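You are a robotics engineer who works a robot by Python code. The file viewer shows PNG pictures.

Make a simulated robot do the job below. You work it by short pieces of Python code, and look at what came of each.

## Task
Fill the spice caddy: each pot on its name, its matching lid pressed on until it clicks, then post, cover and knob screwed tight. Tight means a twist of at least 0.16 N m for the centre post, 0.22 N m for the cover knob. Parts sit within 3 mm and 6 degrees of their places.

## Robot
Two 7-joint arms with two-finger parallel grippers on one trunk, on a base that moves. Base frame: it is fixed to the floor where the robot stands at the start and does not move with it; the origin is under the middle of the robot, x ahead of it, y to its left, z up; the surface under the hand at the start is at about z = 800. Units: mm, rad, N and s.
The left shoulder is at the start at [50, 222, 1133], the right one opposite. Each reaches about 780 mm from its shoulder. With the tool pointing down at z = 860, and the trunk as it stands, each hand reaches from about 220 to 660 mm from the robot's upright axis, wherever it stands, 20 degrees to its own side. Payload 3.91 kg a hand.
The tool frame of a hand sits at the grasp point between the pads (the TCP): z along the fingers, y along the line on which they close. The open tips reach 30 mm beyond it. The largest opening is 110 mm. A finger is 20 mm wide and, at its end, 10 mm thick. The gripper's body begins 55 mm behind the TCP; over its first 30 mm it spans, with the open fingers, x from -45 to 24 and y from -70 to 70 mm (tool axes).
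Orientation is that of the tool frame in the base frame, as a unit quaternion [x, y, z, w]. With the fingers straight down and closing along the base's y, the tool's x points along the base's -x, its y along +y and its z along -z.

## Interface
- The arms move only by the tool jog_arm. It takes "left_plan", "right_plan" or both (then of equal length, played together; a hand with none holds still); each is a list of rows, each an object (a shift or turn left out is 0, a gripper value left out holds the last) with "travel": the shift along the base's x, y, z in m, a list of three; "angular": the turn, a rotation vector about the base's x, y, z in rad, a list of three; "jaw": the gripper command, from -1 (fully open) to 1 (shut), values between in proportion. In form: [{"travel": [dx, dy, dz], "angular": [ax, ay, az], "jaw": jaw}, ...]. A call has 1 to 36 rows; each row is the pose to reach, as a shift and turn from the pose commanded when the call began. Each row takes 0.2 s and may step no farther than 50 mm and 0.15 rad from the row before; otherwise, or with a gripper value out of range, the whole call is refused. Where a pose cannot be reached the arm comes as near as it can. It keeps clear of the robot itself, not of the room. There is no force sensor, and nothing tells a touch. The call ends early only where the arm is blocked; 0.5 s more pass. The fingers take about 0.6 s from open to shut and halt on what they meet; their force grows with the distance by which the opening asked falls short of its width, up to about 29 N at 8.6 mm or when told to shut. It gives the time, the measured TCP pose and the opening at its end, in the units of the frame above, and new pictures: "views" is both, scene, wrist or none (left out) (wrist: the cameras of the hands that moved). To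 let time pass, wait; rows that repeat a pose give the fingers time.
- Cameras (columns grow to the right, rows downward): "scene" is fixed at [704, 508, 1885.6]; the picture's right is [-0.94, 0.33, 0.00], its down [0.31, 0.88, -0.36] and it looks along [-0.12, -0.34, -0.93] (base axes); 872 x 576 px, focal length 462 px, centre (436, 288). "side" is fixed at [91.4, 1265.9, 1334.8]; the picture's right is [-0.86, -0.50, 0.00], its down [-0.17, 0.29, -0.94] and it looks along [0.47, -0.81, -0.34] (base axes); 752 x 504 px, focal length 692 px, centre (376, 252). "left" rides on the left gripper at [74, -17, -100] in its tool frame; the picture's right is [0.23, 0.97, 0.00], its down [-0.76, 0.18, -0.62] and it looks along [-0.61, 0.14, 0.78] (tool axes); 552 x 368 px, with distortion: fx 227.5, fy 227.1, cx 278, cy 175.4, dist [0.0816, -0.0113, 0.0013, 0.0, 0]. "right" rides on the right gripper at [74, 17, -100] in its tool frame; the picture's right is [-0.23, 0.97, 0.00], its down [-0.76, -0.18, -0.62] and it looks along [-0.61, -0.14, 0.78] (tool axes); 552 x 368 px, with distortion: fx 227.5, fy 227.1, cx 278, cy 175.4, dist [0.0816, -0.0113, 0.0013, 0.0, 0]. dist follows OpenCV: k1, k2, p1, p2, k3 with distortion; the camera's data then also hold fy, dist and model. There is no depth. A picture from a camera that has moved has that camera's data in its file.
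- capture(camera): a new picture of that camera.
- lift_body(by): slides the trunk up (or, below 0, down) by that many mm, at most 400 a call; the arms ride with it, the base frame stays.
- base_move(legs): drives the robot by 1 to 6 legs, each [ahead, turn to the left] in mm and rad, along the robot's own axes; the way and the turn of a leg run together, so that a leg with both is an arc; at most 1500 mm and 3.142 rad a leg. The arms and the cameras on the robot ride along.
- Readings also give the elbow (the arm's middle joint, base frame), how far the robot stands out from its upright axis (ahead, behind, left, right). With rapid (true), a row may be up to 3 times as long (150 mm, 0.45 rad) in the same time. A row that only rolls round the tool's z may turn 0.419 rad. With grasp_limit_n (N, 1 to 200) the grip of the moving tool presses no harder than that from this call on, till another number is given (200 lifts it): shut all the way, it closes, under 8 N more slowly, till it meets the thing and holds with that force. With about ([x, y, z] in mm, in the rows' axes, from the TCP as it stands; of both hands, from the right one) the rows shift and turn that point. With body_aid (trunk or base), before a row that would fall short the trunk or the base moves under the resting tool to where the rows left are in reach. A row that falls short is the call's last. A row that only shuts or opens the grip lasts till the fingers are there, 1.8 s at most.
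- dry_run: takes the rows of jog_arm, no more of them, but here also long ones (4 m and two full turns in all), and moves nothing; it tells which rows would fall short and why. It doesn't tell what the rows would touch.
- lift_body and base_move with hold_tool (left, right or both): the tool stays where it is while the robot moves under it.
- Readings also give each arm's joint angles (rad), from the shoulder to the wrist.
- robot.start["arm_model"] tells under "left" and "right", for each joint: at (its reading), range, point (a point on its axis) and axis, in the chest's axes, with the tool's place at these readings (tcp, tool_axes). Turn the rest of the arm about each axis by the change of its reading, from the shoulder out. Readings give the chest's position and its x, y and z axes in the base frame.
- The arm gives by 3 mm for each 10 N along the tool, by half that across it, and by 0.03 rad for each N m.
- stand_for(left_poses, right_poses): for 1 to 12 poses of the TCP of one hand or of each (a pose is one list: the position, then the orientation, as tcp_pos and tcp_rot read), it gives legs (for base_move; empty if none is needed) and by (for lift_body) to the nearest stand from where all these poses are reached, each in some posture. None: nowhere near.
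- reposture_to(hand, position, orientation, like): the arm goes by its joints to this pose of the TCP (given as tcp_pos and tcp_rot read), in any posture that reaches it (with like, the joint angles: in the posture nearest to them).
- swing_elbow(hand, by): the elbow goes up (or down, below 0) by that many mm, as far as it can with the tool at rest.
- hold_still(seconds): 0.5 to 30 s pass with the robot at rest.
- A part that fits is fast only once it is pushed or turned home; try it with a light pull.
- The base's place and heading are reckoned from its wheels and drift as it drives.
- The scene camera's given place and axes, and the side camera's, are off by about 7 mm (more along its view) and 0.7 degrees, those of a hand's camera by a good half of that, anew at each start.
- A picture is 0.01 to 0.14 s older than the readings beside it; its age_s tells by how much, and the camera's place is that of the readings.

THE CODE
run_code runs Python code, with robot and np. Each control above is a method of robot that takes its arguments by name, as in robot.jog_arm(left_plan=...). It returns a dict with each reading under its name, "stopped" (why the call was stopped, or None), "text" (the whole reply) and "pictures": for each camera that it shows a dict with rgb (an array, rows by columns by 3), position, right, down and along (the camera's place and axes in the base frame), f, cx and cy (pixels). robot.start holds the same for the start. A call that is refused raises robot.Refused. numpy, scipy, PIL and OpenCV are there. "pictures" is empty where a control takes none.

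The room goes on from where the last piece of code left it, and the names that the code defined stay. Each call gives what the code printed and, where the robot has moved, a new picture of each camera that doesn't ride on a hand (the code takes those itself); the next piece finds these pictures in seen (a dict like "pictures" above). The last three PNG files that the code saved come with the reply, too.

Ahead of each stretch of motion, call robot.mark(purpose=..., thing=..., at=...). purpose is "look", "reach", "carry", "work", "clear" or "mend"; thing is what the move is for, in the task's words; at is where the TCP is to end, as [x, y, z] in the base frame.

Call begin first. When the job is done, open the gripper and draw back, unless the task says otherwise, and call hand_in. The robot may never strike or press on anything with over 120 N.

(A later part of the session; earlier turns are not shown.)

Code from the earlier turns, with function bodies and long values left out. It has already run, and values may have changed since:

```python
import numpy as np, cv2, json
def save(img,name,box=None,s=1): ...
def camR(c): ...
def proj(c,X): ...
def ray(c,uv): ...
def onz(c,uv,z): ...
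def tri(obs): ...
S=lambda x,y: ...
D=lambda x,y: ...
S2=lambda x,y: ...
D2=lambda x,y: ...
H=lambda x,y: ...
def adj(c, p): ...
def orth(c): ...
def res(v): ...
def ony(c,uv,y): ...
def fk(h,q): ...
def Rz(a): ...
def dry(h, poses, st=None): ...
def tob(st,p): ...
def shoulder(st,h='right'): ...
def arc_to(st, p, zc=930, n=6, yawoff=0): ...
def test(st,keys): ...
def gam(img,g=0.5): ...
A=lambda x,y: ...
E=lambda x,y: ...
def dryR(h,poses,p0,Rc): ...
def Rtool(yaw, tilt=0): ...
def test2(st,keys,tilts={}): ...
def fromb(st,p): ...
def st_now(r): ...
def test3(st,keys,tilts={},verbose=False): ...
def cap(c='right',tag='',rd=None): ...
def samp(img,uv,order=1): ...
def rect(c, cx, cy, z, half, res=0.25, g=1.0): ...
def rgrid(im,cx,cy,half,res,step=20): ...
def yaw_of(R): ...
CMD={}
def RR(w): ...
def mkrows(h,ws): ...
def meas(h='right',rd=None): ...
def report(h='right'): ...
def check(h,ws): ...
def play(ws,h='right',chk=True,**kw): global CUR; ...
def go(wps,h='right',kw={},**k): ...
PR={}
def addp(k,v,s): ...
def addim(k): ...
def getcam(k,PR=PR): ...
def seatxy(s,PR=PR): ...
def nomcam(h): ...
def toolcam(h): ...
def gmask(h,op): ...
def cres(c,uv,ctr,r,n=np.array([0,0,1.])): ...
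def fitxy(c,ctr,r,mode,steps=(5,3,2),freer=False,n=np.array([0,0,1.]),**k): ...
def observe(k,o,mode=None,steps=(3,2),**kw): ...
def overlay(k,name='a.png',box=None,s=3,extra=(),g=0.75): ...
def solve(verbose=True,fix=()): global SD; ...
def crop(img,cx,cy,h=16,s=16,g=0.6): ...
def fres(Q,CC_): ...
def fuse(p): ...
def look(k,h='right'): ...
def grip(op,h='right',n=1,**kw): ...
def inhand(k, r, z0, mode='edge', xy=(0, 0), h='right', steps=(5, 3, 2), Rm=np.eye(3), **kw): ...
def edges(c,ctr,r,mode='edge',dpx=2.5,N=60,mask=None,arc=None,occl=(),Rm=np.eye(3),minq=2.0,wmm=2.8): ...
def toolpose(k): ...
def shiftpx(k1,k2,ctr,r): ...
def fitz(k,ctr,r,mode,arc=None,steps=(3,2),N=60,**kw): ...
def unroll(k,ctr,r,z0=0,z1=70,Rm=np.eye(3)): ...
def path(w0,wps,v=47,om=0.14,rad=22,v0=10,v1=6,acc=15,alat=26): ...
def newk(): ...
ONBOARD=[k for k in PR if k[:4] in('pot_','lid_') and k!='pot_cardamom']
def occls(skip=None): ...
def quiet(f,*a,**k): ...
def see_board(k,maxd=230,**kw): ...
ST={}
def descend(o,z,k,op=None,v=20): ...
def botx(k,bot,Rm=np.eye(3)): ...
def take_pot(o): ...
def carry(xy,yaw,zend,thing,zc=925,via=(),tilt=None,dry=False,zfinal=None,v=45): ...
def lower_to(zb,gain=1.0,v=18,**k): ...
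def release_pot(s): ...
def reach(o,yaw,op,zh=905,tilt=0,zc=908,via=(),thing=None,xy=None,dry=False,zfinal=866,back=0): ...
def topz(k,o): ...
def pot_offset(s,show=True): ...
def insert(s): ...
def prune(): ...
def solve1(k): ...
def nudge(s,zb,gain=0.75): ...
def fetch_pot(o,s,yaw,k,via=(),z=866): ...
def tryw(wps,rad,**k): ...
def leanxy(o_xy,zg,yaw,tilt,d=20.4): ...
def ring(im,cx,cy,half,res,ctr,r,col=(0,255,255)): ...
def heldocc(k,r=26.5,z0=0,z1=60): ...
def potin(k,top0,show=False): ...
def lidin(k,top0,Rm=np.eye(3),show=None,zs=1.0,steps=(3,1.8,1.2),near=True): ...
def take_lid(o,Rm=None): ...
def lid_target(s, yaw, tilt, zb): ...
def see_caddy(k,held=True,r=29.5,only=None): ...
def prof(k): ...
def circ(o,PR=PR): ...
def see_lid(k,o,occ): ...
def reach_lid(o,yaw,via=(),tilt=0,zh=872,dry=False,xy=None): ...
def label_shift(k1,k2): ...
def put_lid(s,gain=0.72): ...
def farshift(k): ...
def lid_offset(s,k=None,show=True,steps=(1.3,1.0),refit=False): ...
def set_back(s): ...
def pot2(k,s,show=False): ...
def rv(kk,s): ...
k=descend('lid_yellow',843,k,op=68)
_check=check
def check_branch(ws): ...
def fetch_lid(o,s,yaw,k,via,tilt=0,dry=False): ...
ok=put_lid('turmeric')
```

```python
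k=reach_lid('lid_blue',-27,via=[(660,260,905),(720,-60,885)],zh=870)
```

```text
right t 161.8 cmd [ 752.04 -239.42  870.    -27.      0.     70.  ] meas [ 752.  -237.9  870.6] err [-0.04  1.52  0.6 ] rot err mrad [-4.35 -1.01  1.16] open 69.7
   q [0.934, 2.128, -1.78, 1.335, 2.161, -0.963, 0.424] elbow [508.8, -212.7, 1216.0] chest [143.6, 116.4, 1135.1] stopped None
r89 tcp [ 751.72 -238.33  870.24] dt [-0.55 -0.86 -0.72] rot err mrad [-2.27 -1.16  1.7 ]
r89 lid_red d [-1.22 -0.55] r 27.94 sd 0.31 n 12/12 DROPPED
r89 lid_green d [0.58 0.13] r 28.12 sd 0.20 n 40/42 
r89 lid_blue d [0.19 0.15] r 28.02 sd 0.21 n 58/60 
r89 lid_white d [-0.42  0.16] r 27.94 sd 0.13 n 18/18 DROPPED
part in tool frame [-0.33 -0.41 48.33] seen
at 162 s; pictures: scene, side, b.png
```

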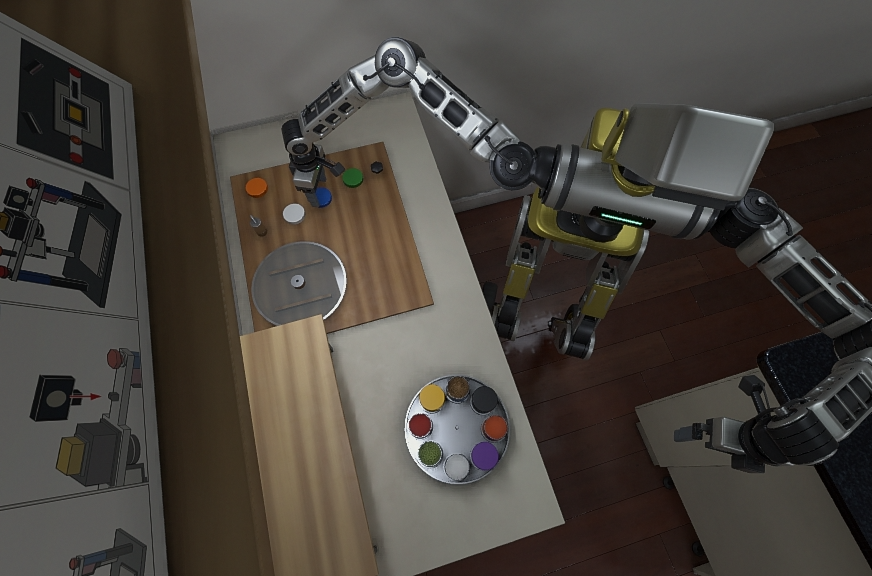

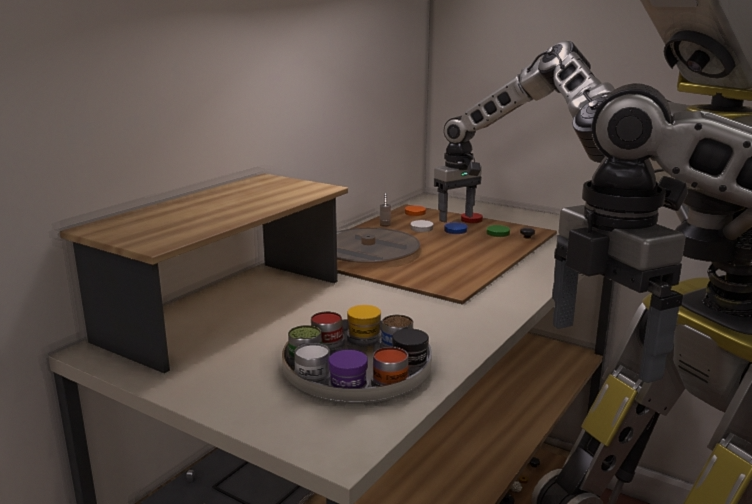

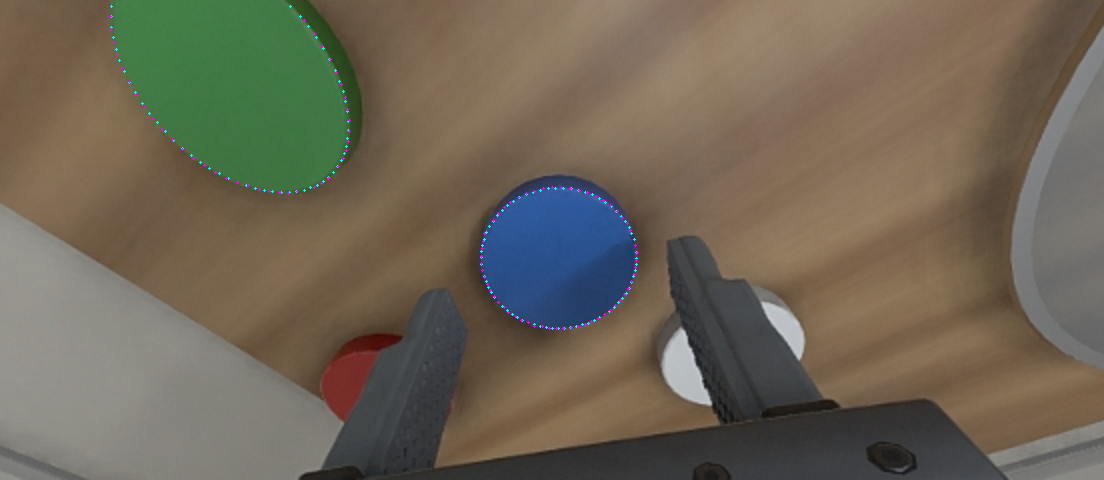

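```python
print(seatxy('cumin'),PR['in_cumin'])
r=fetch_lid('lid_blue','cumin',-18,k,via=[(710,-30,868),(630,230,905)]); print(r)
```

```text
[578.32 368.3 ] [578.82 367.67]
right t 162.7 cmd [ 751.94 -239.67  843.    -27.      0.     68.  ] meas [ 753.2 -238.8  843.2] err [1.26 0.87 0.2 ] rot err mrad [-4.35 -1.01  1.16] open 67.8
   q [0.97, 2.077, -1.866, 1.306, 2.175, -0.906, 0.415] elbow [517.4, -207.3, 1202.7] chest [143.5, 116.4, 1135.2] stopped None
r90 tcp [ 753.02 -238.63  843.17] dt [-0.36  0.34 -0.06] rot err mrad [-4.02 -2.49  2.9 ]
r90 lid_red d [ 0.08 -0.3 ] r 27.96 sd 0.15 n 14/14 DROPPED
r90 lid_green d [ 1.54 -0.28] r 28.08 sd 0.19 n 36/38 
r90 lid_blue d [ 1.2 -0.3] r 28.10 sd 0.25 n 54/58 
part in tool frame [-0.05 -0.66 21.29]
right t 163.3 cmd [ 751.94 -239.67  843.    -27.      0.     40.  ] meas [ 753.2 -238.9  843.2] err [1.26 0.77 0.2 ] rot err mrad [-4.35 -1.01  1.16] open 55.0
   q [0.97, 2.077, -1.864, 1.307, 2.175, -0.906, 0.415] elbow [517.4, -207.3, 1202.7] chest [143.5, 116.4, 1135.1] stopped None
r91 tcp [ 753.02 -238.75  843.18] dt [-0.36  0.3  -0.04] rot err mrad [-4.34 -2.47  2.91]
r91 lid_red d [ 0.18 -0.15] r 27.99 sd 0.17 n 21/21 DROPPED
r91 lid_green d [ 1.38 -0.26] r 28.09 sd 0.21 n 38/40 
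r91 lid_white d [0.62 0.15] r 27.99 sd 0.16 n 12/12 DROPPED
pose corr [-0.81 -0.96 -0.46  0.02 -0.02  0.01]
expected [-0.14 -0.38 21.17]
r91 lid in hand [-0.23 -0.01 21.31] sd 0.23 n 43+38 good 81
right t 167.6 cmd [579. 367. 905. -18.   0.  40.] meas [577.1 366.4 906.5] err [-1.9 -0.6  1.5] rot err mrad [0.   0.   0.96] open 55.0
   q [1.068, 0.773, -1.021, 1.772, 1.251, -1.808, 2.147] elbow [632.6, 85.7, 1034.7] chest [144.8, 116.9, 1133.3] stopped None
r92 tcp [577.34 367.11 905.7 ] dt [ 0.49  1.42 -1.61] rot err mrad [ 0.81 -1.9   3.14]
r92 on_turmeric d [ 0.08 -0.18] r 28.35 sd 0.14 n 25/25 
r92 in_chilli d [ 0.38 -0.44] r 24.52 sd 0.17 n 16/16 
r92 in_cardamom d [ 0.4  -0.23] r 24.89 sd 0.42 n 52/55 
r92 on_pepper d [ 0.27 -0.82] r 28.34 sd 0.18 n 32/32 
r92 in_cumin d [-0.6  -0.02] r 24.52 sd 0.17 n 15/15 DROPPED
pose corr [ 0.51 -0.38 -0.2   0.   -0.05  0.02]
r92 lid in hand [ 0.03  0.09 21.13] sd 0.20 n 43+34 good 77
lid lower edge at [577.31 367.73 872.6 ] top z 884.40 d [ 1.52 -0.07] lean mrad [-1.08  4.16] far edge moved px -0.00 n 58 
right t 168.4 cmd [579.84 366.96 887.2  -18.     0.    40.  ] meas [578.  366.6 886.8] err [-1.84 -0.36 -0.4 ] rot err mrad [0.   0.   0.96] open 55.0
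   q [1.033, 0.773, -1.035, 1.761, 1.222, -1.772, 2.135] elbow [629.7, 86.6, 1026.8] chest [144.8, 116.9, 1133.3] stopped None
r93 tcp [578.18 366.78 887.28] dt [0.36 0.37 0.95] rot err mrad [ 0.99 -1.43  3.56]
r93 in_cardamom d [ 1.21 -0.06] r 25.30 sd 0.38 n 31/36 DROPPED
r93 on_pepper d [ 0.69 -0.49] r 28.32 sd 0.22 n 32/33 
pose corr [ 0.09 -0.59 -0.35  0.02  0.   -0.  ]
r93 lid in hand [-0.1   0.06 21.19] sd 0.30 n 40+35 good 75
lid lower edge at [577.73 367.33 854.14] top z 865.94 d [1.1  0.33] lean mrad [-1.51  4.97] far edge moved px -0.00 n 58 
True
at 168 s; pictures: scene, side, b.png, a.png, c.png
```

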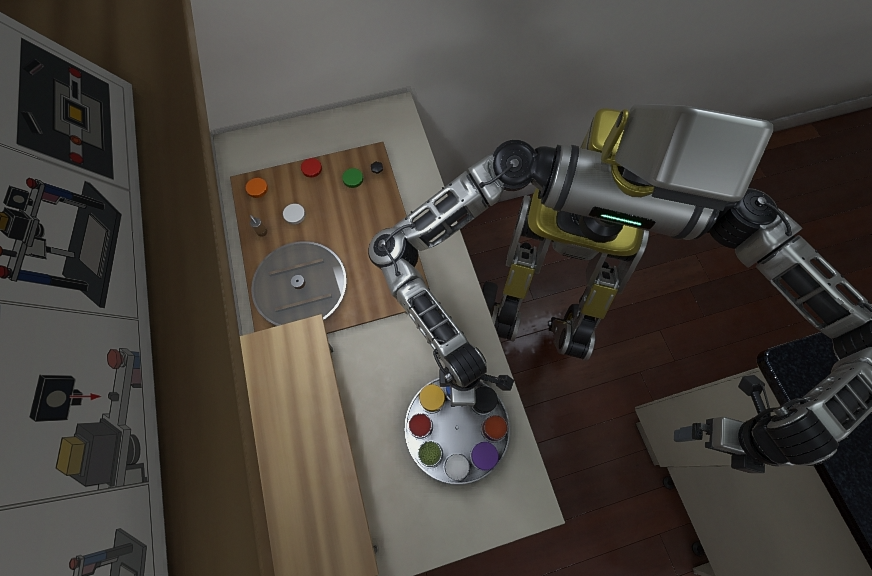

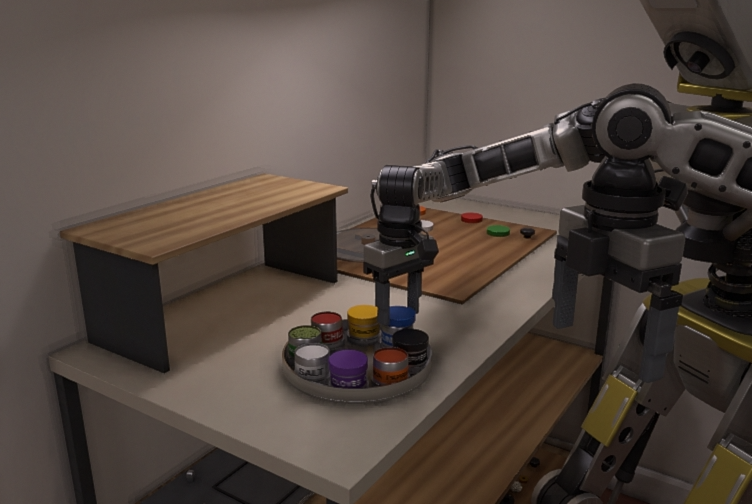

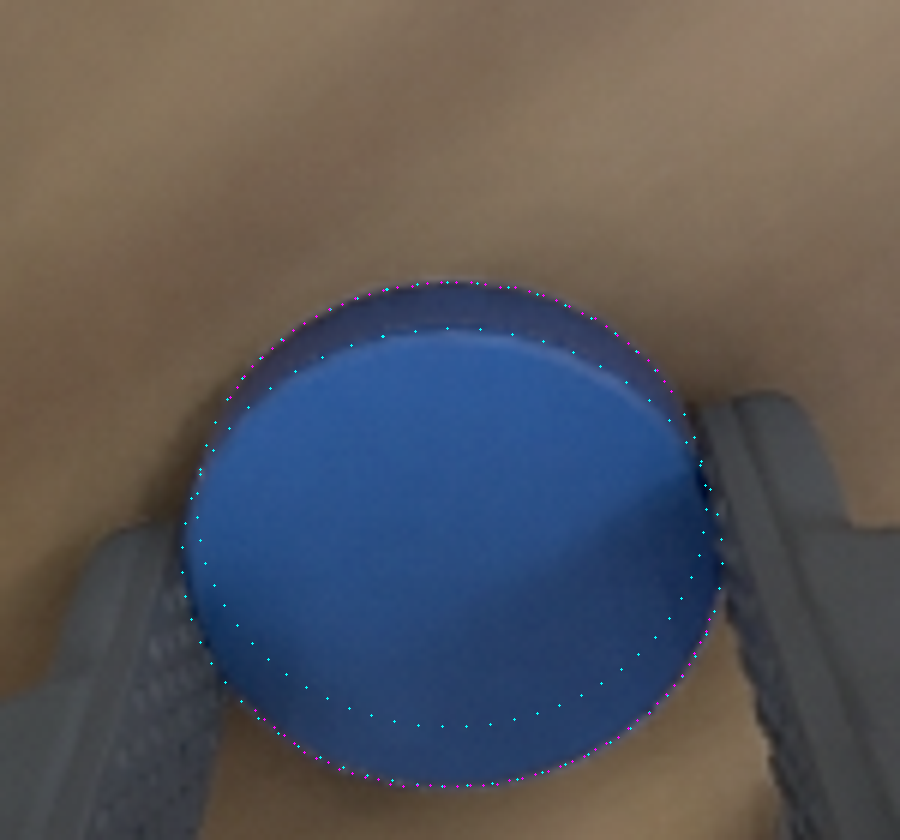

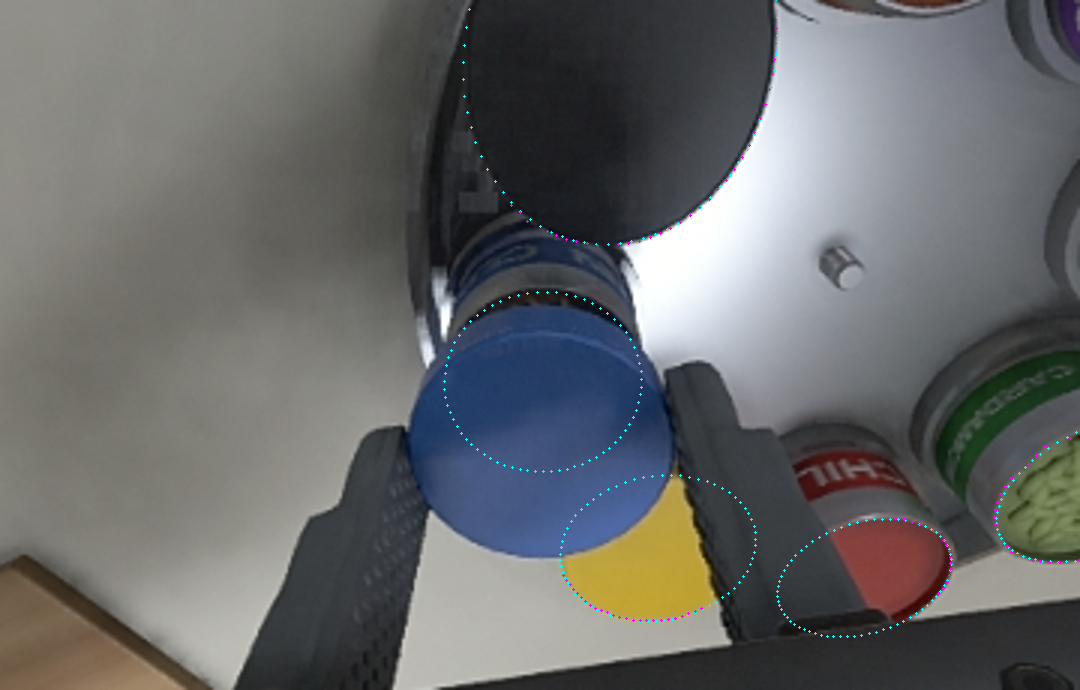

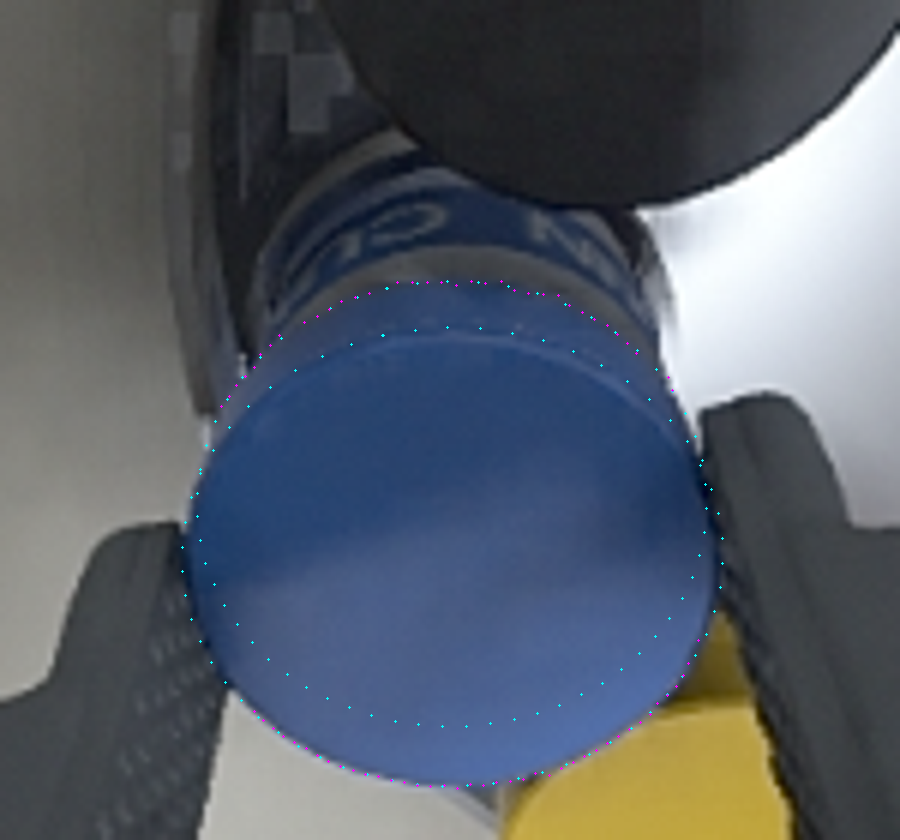

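```python
ok=put_lid('cumin',gain=0.62); print(ok)
```

```text
right t 169.6 cmd [580.52 367.17 874.26 -18.     0.    40.  ] meas [579.  367.2 876. ] err [-1.52  0.03  1.74] rot err mrad [0.   0.   0.96] open 55.0
   q [1.014, 0.77, -1.044, 1.745, 1.203, -1.745, 2.124] elbow [631.3, 88.0, 1024.4] chest [144.6, 116.9, 1133.3] stopped None
r94 tcp [579.38 367.7  875.54] dt [ 0.77  1.   -0.92] rot err mrad [ 0.82 -0.21  4.4 ]
r94 in_cardamom d [0.69 0.42] r 24.49 sd 0.28 n 19/25 
r94 on_pepper d [ 0.93 -0.91] r 28.33 sd 0.18 n 35/35 
pose corr [ 0.34 -0.91  0.02  0.02 -0.08  0.12]
r94 lid in hand [-0.09  0.11 21.19] sd 0.24 n 40+28 good 68
lid lower edge at [578.92 368.32 841.92] top z 853.72 d [-0.09 -0.65] lean mrad [-2.66  4.98] far edge moved px -0.00 n 57 
right t 170.4 cmd [580.52 367.17 866.26 -18.     0.    40.  ] meas [578.9 367.2 875.9] err [-1.62  0.03  9.64] rot err mrad [-0.31 -1.97  0.96] open 55.0
   q [1.012, 0.768, -1.042, 1.74, 1.199, -1.745, 2.121] elbow [627.4, 88.5, 1019.8] chest [143.7, 116.4, 1133.5] stopped None
r95 tcp [579.32 367.75 875.45] dt [ 0.85  1.11 -0.9 ] rot err mrad [ 1.03 -2.12  4.11]
r95 in_cardamom d [1.07 0.64] r 24.49 sd 0.39 n 20/25 
r95 on_pepper d [ 1.02 -0.92] r 28.33 sd 0.21 n 35/35 
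pose corr [ 0.37 -1.04  0.24  0.02 -0.08  0.11]
r95 lid in hand [-0.01  0.05 21.09] sd 0.25 n 40+24 good 64
lid lower edge at [578.95 368.37 841.56] top z 853.36 d [-0.12 -0.71] lean mrad [-0.91  5.11] far edge moved px -0.00 n 57 
right t 171.5 cmd [580.52 367.17 879.86 -18.     0.    40.  ] meas [578.9 367.  880.2] err [-1.62 -0.17  0.34] rot err mrad [0.   0.   0.96] open 55.0
   q [1.019, 0.771, -1.035, 1.751, 1.208, -1.758, 2.126] elbow [626.3, 85.1, 1025.1] chest [145.0, 116.2, 1133.4] stopped None
r96 tcp [579.11 367.79 880.76] dt [0.43 1.59 1.13] rot err mrad [ 0.9  -0.97  4.02]
r96 in_cardamom d [2.22 0.47] r 24.55 sd 0.51 n 19/22 DROPPED
r96 on_pepper d [ 1.45 -0.46] r 28.50 sd 0.20 n 33/33 
pose corr [-0.28 -1.36 -0.3   0.03 -0.   -0.01]
r96 lid in hand [-0.1   0.11 21.15] sd 0.21 n 39+26 good 65
lid lower edge at [577.94 368.31 847.09] top z 858.89 d [ 0.89 -0.64] lean mrad [-2.27  4.85] far edge moved px -0.00 n 57 
lid rose 5.5 mm; label shift in the hand view (corr, dx, dy px) [0.9 0.  0. ]
True
at 172 s; pictures: scene, side, c.png, a.png
```

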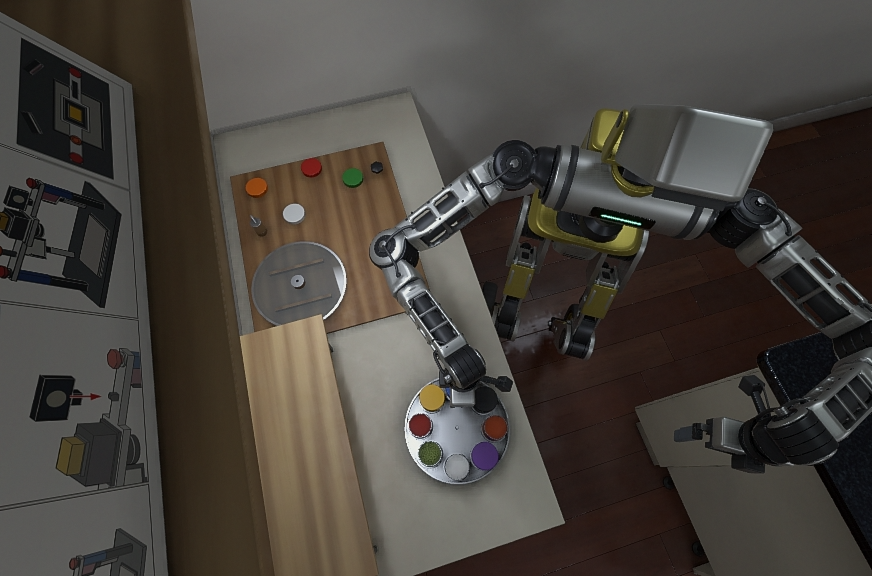

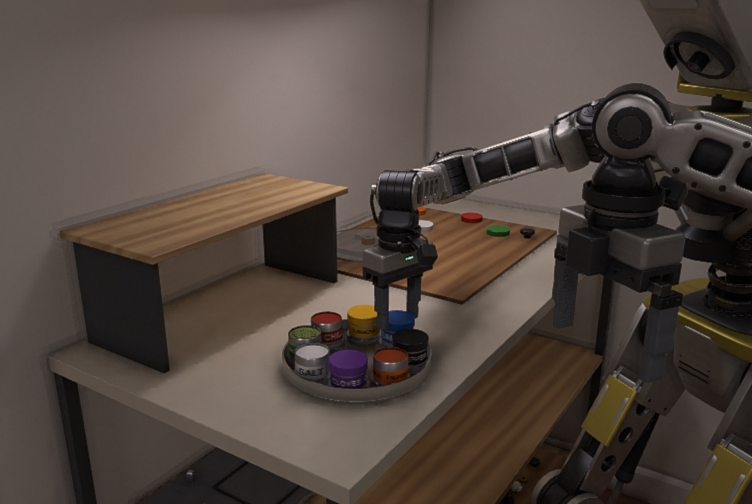

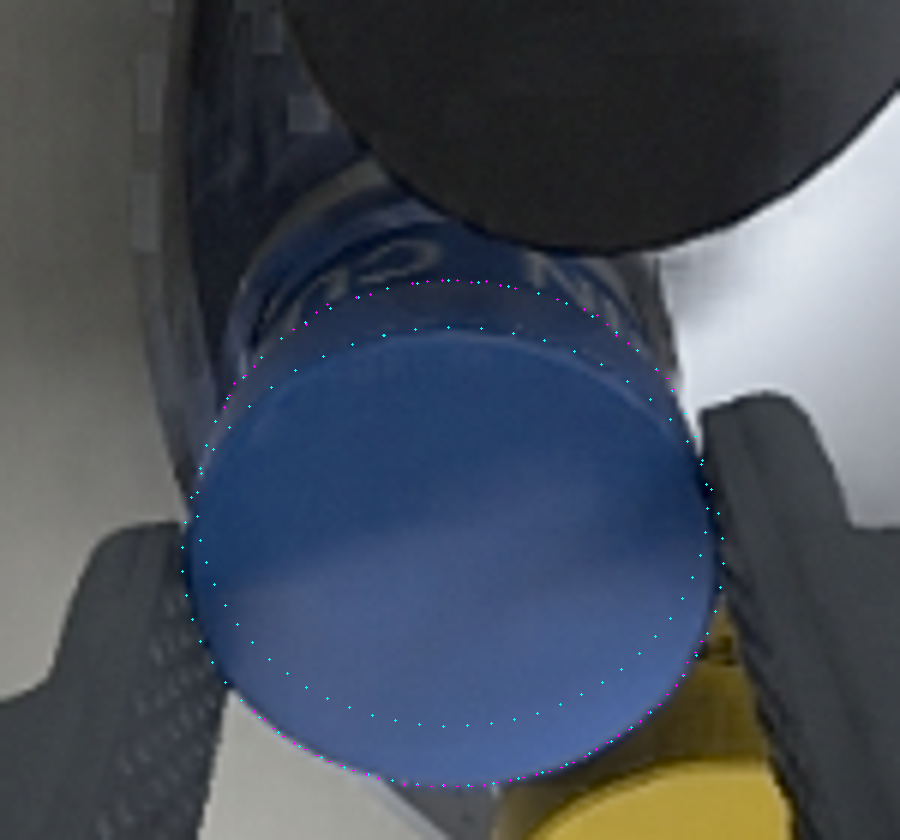

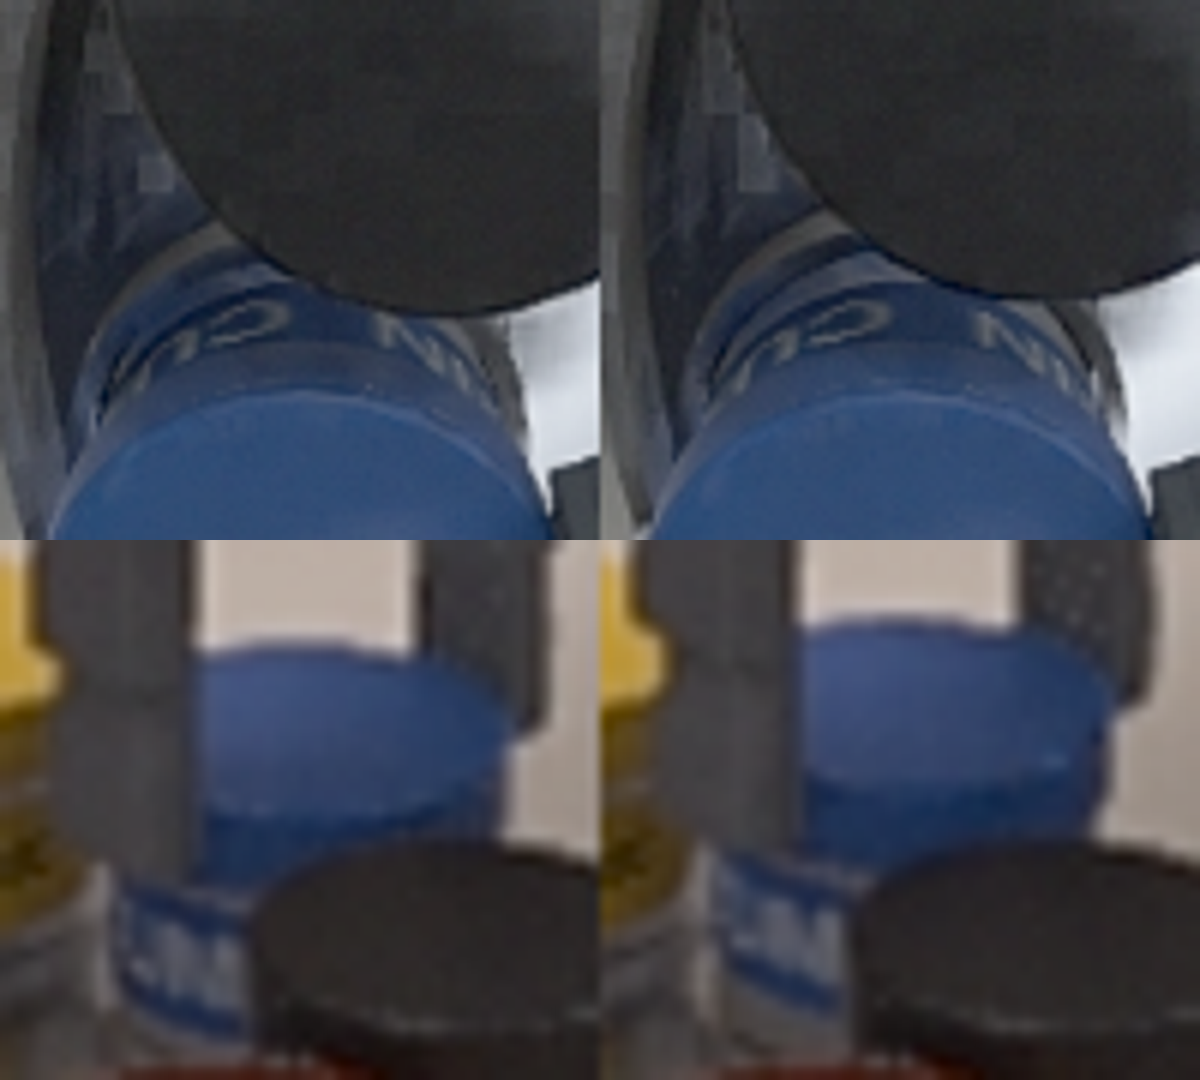

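```python
set_back('cumin')
ws=reach_lid('lid_white',-25,via=[(640,250,905),(760,-70,890)],zh=870,dry=True)
if check('right',ws)=='every row is in reach': k=reach_lid('lid_white',-25,via=[(640,250,905),(760,-70,890)],zh=870)
```

```text
right t 172.6 cmd [580.52 367.17 874.97 -18.     0.    68.  ] meas [578.5 369.3 875.7] err [-2.02  2.13  0.73] rot err mrad [0.   0.   0.96] open 68.1
   q [1.011, 0.77, -1.038, 1.747, 1.201, -1.749, 2.124] elbow [628.9, 84.2, 1021.1] chest [144.9, 116.1, 1133.5] stopped None
r97 tcp [578.77 368.79 875.6 ] dt [ 0.53 -1.02 -0.2 ] rot err mrad [ 0.2  -1.66  4.9 ]
r97 in_cardamom d [0.08 1.43] r 24.50 sd 0.27 n 18/26 
r97 on_pepper d [0.3  0.03] r 28.31 sd 0.18 n 34/35 
r97 on_cumin d [1.34 0.17] r 28.08 sd 0.22 n 39/40 
pose corr [-0.25 -0.17  0.45  0.02 -0.11  0.14]
ogeo [853.59] +- [0.31]
on_cumin [578.7 368.1] +- [0.21 0.22]
off seat [ 0.31 -0.2 ]
19 every row is in reach
right t 176.8 cmd [ 832.54 -212.6   870.    -25.      0.     70.  ] meas [ 832.1 -214.9  870.5] err [-0.44 -2.3   0.5 ] rot err mrad [0.43 1.95 3.11] open 68.9
   q [0.89, 1.859, -1.628, 0.937, 2.19, -1.145, 0.34] elbow [570.0, -172.9, 1170.8] chest [146.0, 115.7, 1129.9] stopped None
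r98 tcp [ 831.89 -214.    870.7 ] dt [-0.42  1.8   0.4 ] rot err mrad [1.85 3.58 4.84]
r98 lid_red d [-0.73 -0.56] r 28.04 sd 0.26 n 59/59 
r98 lid_white d [-0.59 -0.84] r 28.11 sd 0.20 n 58/60 
part in tool frame [ 0.69  0.67 49.02] seen
at 177 s; pictures: scene, side, b.png
```

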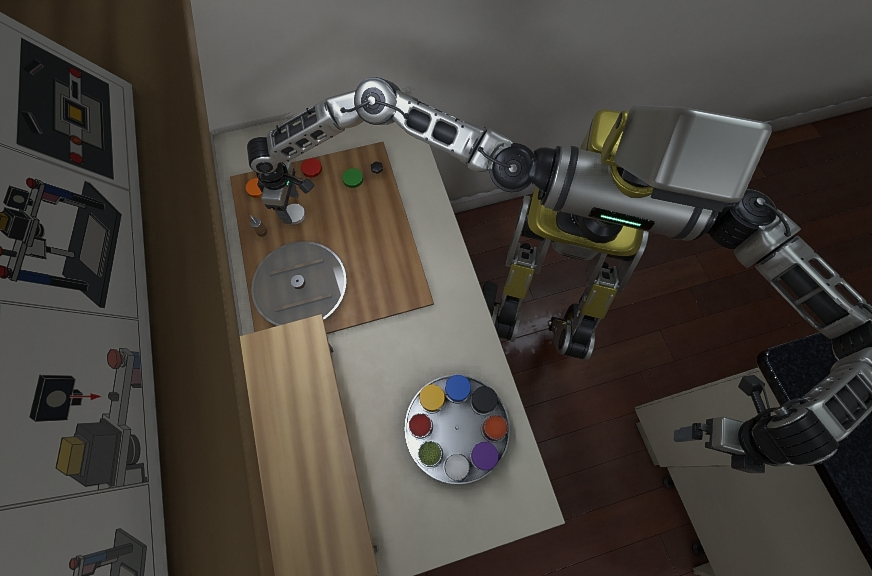

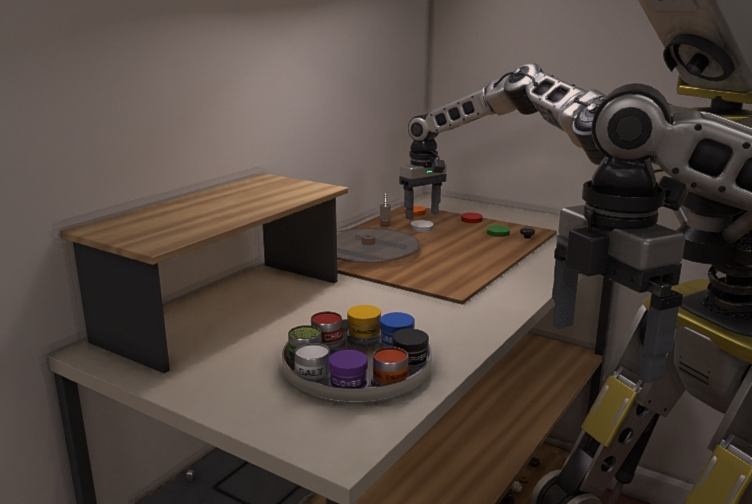

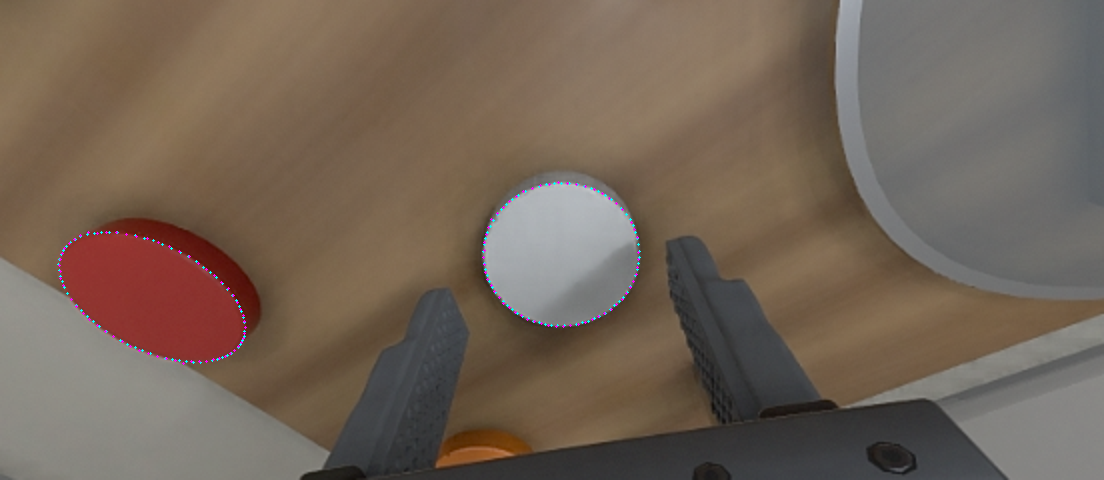

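```python
print(seatxy('salt'),PR['in_salt'])
r=fetch_lid('lid_white','salt',-18,k,via=[(705,-60,882),(650,240,908)]); print(r)
```

```text
[637.57 523.32] [637.4  523.31]
right t 177.7 cmd [ 831.97 -211.99  843.    -25.      0.     68.  ] meas [ 831.7 -211.6  843.2] err [-0.27  0.39  0.2 ] rot err mrad [0.43 1.95 3.11] open 67.9
   q [0.908, 1.81, -1.726, 0.911, 2.25, -1.079, 0.318] elbow [574.1, -166.5, 1158.7] chest [146.0, 115.7, 1129.9] stopped None
r99 tcp [ 832.39 -211.48  843.35] dt [1.38 0.23 0.3 ] rot err mrad [1.96 1.78 5.2 ]
r99 lid_red d [0.45 0.24] r 28.20 sd 0.21 n 43/44 
r99 lid_white d [0.78 0.47] r 28.20 sd 0.19 n 59/60 
part in tool frame [-0.26 -0.41 21.45]
right t 178.3 cmd [ 831.97 -211.99  843.    -25.      0.     40.  ] meas [ 831.7 -211.7  843.3] err [-0.27  0.29  0.3 ] rot err mrad [0.43 1.95 3.11] open 55.7
   q [0.906, 1.81, -1.726, 0.911, 2.25, -1.079, 0.318] elbow [574.1, -166.5, 1158.7] chest [146.0, 115.7, 1129.8] stopped None
r100 tcp [ 832.4  -211.59  843.46] dt [1.4  0.22 0.32] rot err mrad [1.91 1.53 5.05]
r100 lid_red d [0.32 0.02] r 28.18 sd 0.23 n 43/44 
pose corr [-0.37 -0.13 -0.03  0.01 -0.    0.01]
expected [-0.26 -0.65 21.84]
r100 lid in hand [-0.78  0.13 21.61] sd 0.18 n 43+36 good 79
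right t 183.2 cmd [637. 522. 905. -18.   0.  40.] meas [636.6 521.3 904.2] err [-0.4 -0.7 -0.8] rot err mrad [-0.94 -5.93 -5.28] open 55.7
   q [1.312, 0.216, -1.0, 0.71, 1.011, -1.691, 1.677] elbow [558.3, 247.5, 1069.2] chest [144.7, 117.4, 1134.2] stopped None
r101 tcp [635.92 521.44 904.02] dt [-1.35  0.28 -0.36] rot err mrad [-0.6  -4.91 -3.06]
r101 on_turmeric d [1.32 0.54] r 28.35 sd 0.11 n 30/30 
r101 in_cardamom d [ 0.12 -0.77] r 25.28 sd 0.22 n 28/29 DROPPED
r101 on_cloves d [1.07 0.13] r 28.33 sd 0.17 n 38/38 
r101 in_paprika d [ 0.5  -0.56] r 24.80 sd 0.42 n 25/33 
r101 on_pepper d [0.88 0.61] r 28.35 sd 0.36 n 17/17 
r101 on_cumin d [1.42 0.41] r 28.12 sd 0.20 n 40/40 
pose corr [-0.1  -0.4  -0.83 -0.   -0.09  0.02]
r101 lid in hand [-0.49  0.2  21.47] sd 0.15 n 43+38 good 81
lid lower edge at [635.88 521.49 871.08] top z 882.88 d [1.51 1.82] lean mrad [ 6.28 -3.3 ] far edge moved px -0.00 n 59 
right t 183.9 cmd [637.83 523.   888.72 -18.     0.    40.  ] meas [637.6 523.3 888. ] err [-0.23  0.3  -0.72] rot err mrad [-0.63 -3.95 -5.28] open 55.7
   q [1.299, 0.197, -1.004, 0.661, 1.0, -1.653, 1.655] elbow [552.4, 244.9, 1065.6] chest [144.6, 117.6, 1134.2] stopped None
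r102 tcp [637.57 523.71 888.74] dt [-0.06  0.82  1.48] rot err mrad [-0.08 -2.66 -0.1 ]
r102 on_turmeric d [1.22 2.6 ] r 28.35 sd 0.11 n 24/24 
r102 in_cardamom d [-0.44  1.24] r 24.86 sd 0.46 n 25/31 DROPPED
r102 on_cloves d [0.7  0.96] r 28.20 sd 0.20 n 36/37 
r102 in_paprika d [0.46 0.31] r 24.74 sd 0.44 n 28/31 
r102 on_cumin d [1.17 2.31] r 28.32 sd 0.24 n 31/31 
pose corr [-0.53  0.07 -0.79 -0.09 -0.14  0.09]
r102 lid in hand [-0.59  0.17 21.51] sd 0.16 n 43+36 good 79
lid lower edge at [637.68 523.02 856.18] top z 867.98 d [-0.28  0.29] lean mrad [ 5.31 -3.45] far edge moved px -0.00 n 59 
True
at 184 s; pictures: scene, side, b.png, a.png, c.png
```

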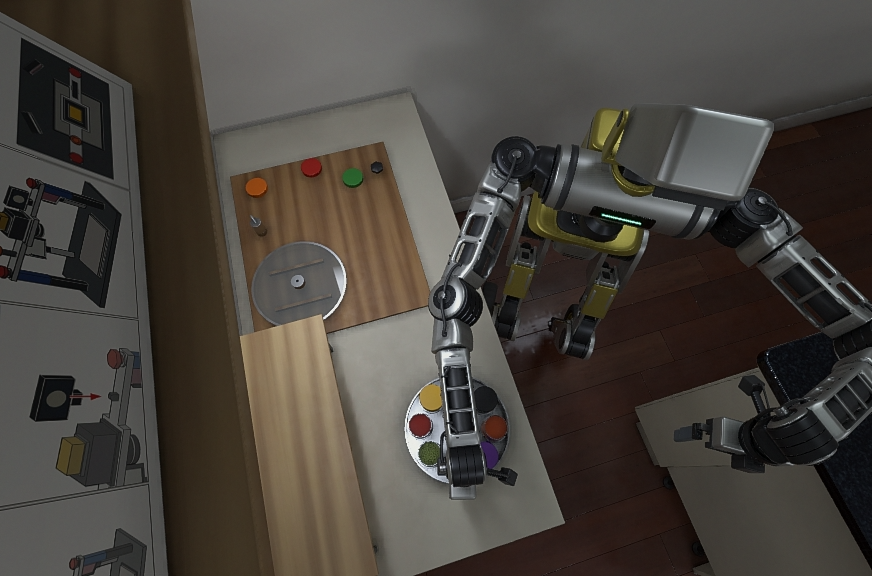

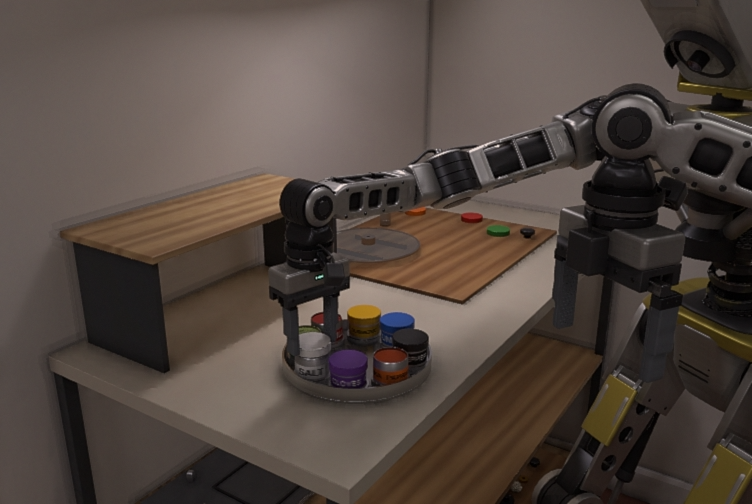

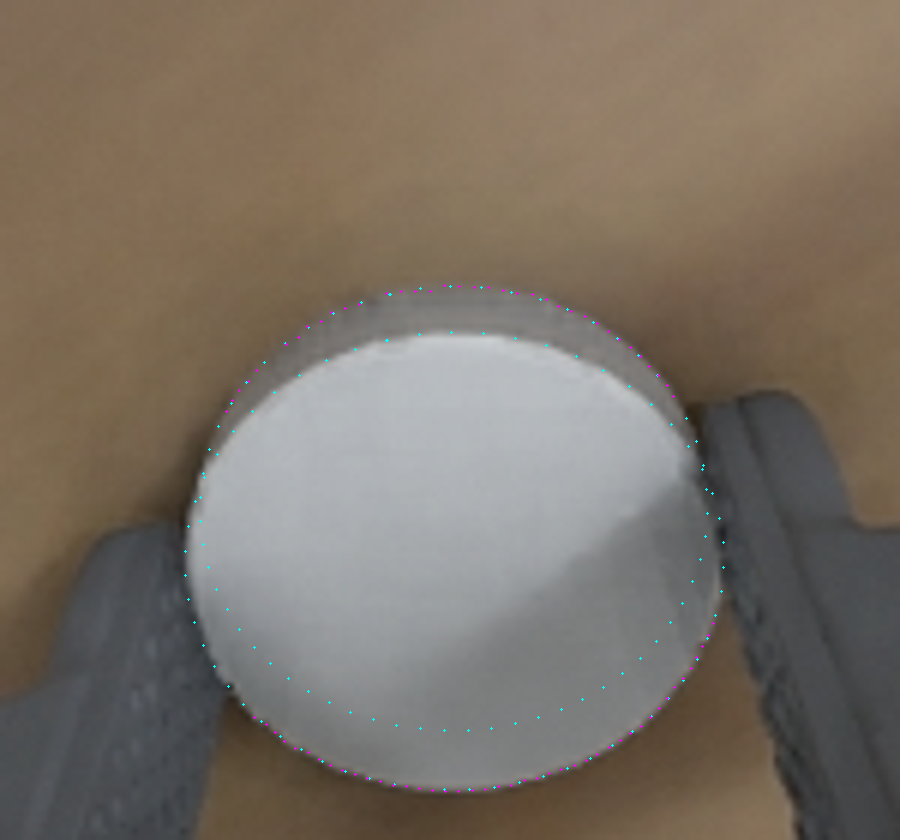

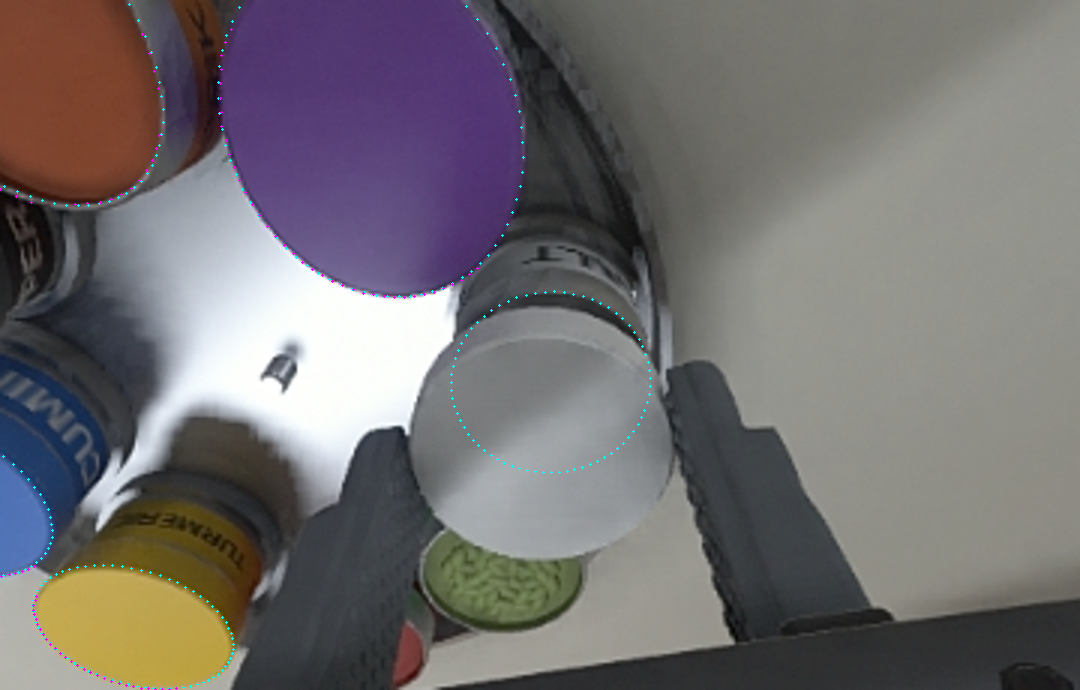

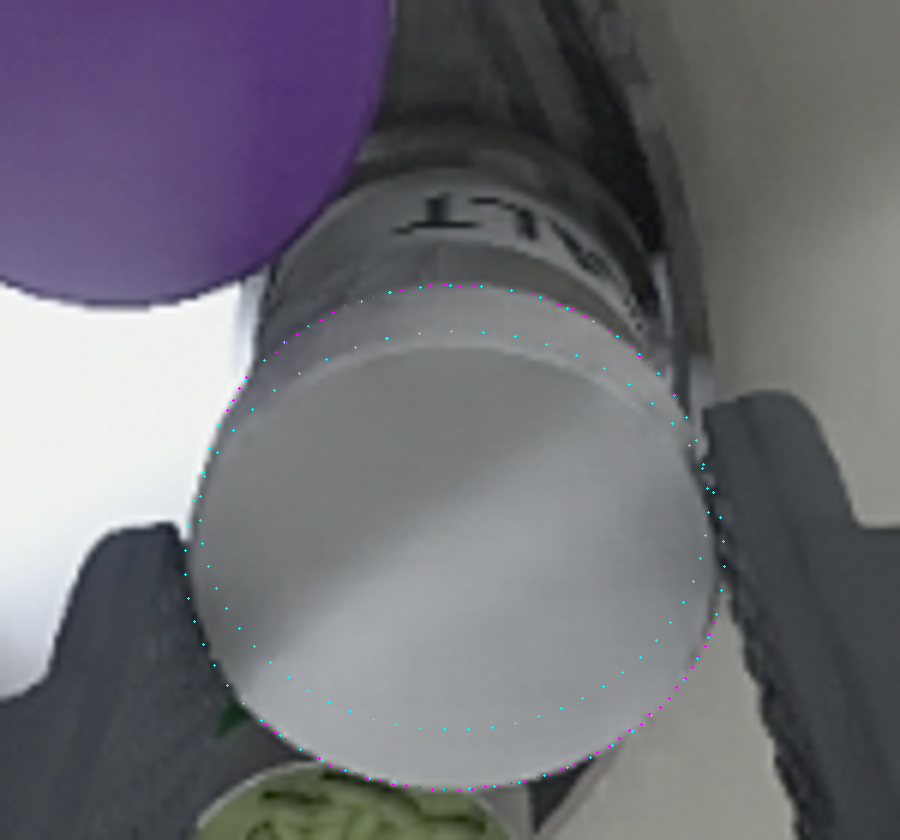

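```python
ok=put_lid('salt'); print(ok)
```

```text
right t 185.2 cmd [637.63 523.21 873.74 -18.     0.    40.  ] meas [636.4 522.8 875.3] err [-1.23 -0.41  1.56] rot err mrad [ 1.66 -2.29 -5.28] open 55.7
   q [1.281, 0.188, -1.004, 0.642, 0.991, -1.627, 1.646] elbow [550.4, 247.9, 1060.8] chest [144.4, 117.2, 1134.3] stopped None
r103 tcp [636.09 523.05 875.87] dt [-0.61  0.49  1.13] rot err mrad [ 0.3  -2.19 -2.68]
r103 on_turmeric d [ 0.77 -0.55] r 28.35 sd 0.17 n 15/15 DROPPED
r103 in_cardamom d [ 0.7  -0.44] r 24.53 sd 0.37 n 15/23 DROPPED
r103 on_cloves d [-0.07 -0.32] r 28.35 sd 0.15 n 36/38 
r103 in_paprika d [-0.84 -1.17] r 25.05 sd 0.37 n 28/31 DROPPED
r103 on_cumin d [ 0.27 -0.92] r 28.35 sd 0.10 n 24/24 
pose corr [ 0.04 -0.22  0.32  0.01  0.    0.03]
r103 lid in hand [-0.37  0.17 21.36] sd 0.25 n 40+26 good 66
lid lower edge at [636.88 523.04 842.12] top z 853.92 d [0.52 0.27] lean mrad [ 4.02 -1.12] far edge moved px -0.20 n 59 
right t 186.1 cmd [637.63 523.21 865.74 -18.     0.    40.  ] meas [636.3 522.9 875.2] err [-1.33 -0.31  9.46] rot err mrad [ 1.35 -4.26 -5.28] open 55.7
   q [1.281, 0.183, -1.002, 0.628, 0.988, -1.621, 1.641] elbow [550.6, 248.2, 1062.8] chest [143.9, 115.9, 1135.1] stopped None
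r104 tcp [636.03 523.12 875.76] dt [-0.53  0.45  1.13] rot err mrad [ 0.82 -3.99 -2.67]
r104 on_turmeric d [ 0.6 -0.4] r 28.35 sd 0.10 n 14/14 DROPPED
r104 in_cardamom d [ 0.5  -0.61] r 24.51 sd 0.35 n 14/23 DROPPED
r104 on_cloves d [-0.03 -0.23] r 28.36 sd 0.20 n 36/37 
r104 in_paprika d [-0.87 -1.08] r 25.04 sd 0.33 n 27/30 DROPPED
r104 on_cumin d [ 0.21 -0.82] r 28.35 sd 0.10 n 24/24 
pose corr [-0.   -0.19  0.29  0.01  0.01  0.02]
r104 lid in hand [-0.46  0.18 21.46] sd 0.27 n 40+27 good 67
lid lower edge at [636.86 523.1  842.06] top z 853.86 d [0.54 0.21] lean mrad [ 5.82 -0.66] far edge moved px -0.20 n 59 
right t 187.2 cmd [637.63 523.21 879.34 -18.     0.    40.  ] meas [636.2 522.5 878.8] err [-1.43 -0.71 -0.54] rot err mrad [-0.63 -3.95 -1.02] open 55.7
   q [1.281, 0.192, -0.998, 0.654, 0.988, -1.637, 1.651] elbow [551.2, 248.5, 1061.1] chest [145.3, 116.2, 1134.7] stopped None
r105 tcp [636.08 523.48 878.25] dt [-0.24  1.97 -1.1 ] rot err mrad [-0.16 -1.41 -3.9 ]
r105 on_turmeric d [0.49 0.77] r 28.35 sd 0.12 n 16/16 
r105 in_cardamom d [-0.32  0.81] r 24.92 sd 0.24 n 18/26 
r105 on_cloves d [0.13 0.46] r 28.34 sd 0.17 n 36/38 
r105 in_paprika d [-0.76 -0.25] r 25.04 sd 0.38 n 29/30 DROPPED
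r105 on_cumin d [0.01 0.47] r 28.35 sd 0.13 n 25/25 
pose corr [-0.4   0.27 -0.17 -0.02 -0.01  0.07]
r105 lid in hand [-0.46  0.15 21.49] sd 0.29 n 40+23 good 63
lid lower edge at [636.72 522.98 845.24] top z 857.04 d [0.68 0.34] lean mrad [ 3.85 -1.7 ] far edge moved px -0.20 n 59 
lid rose 3.2 mm; label shift in the hand view (corr, dx, dy px) [0.99 0.   0.  ]
True
at 187 s; pictures: scene, side, c.png, a.png
```

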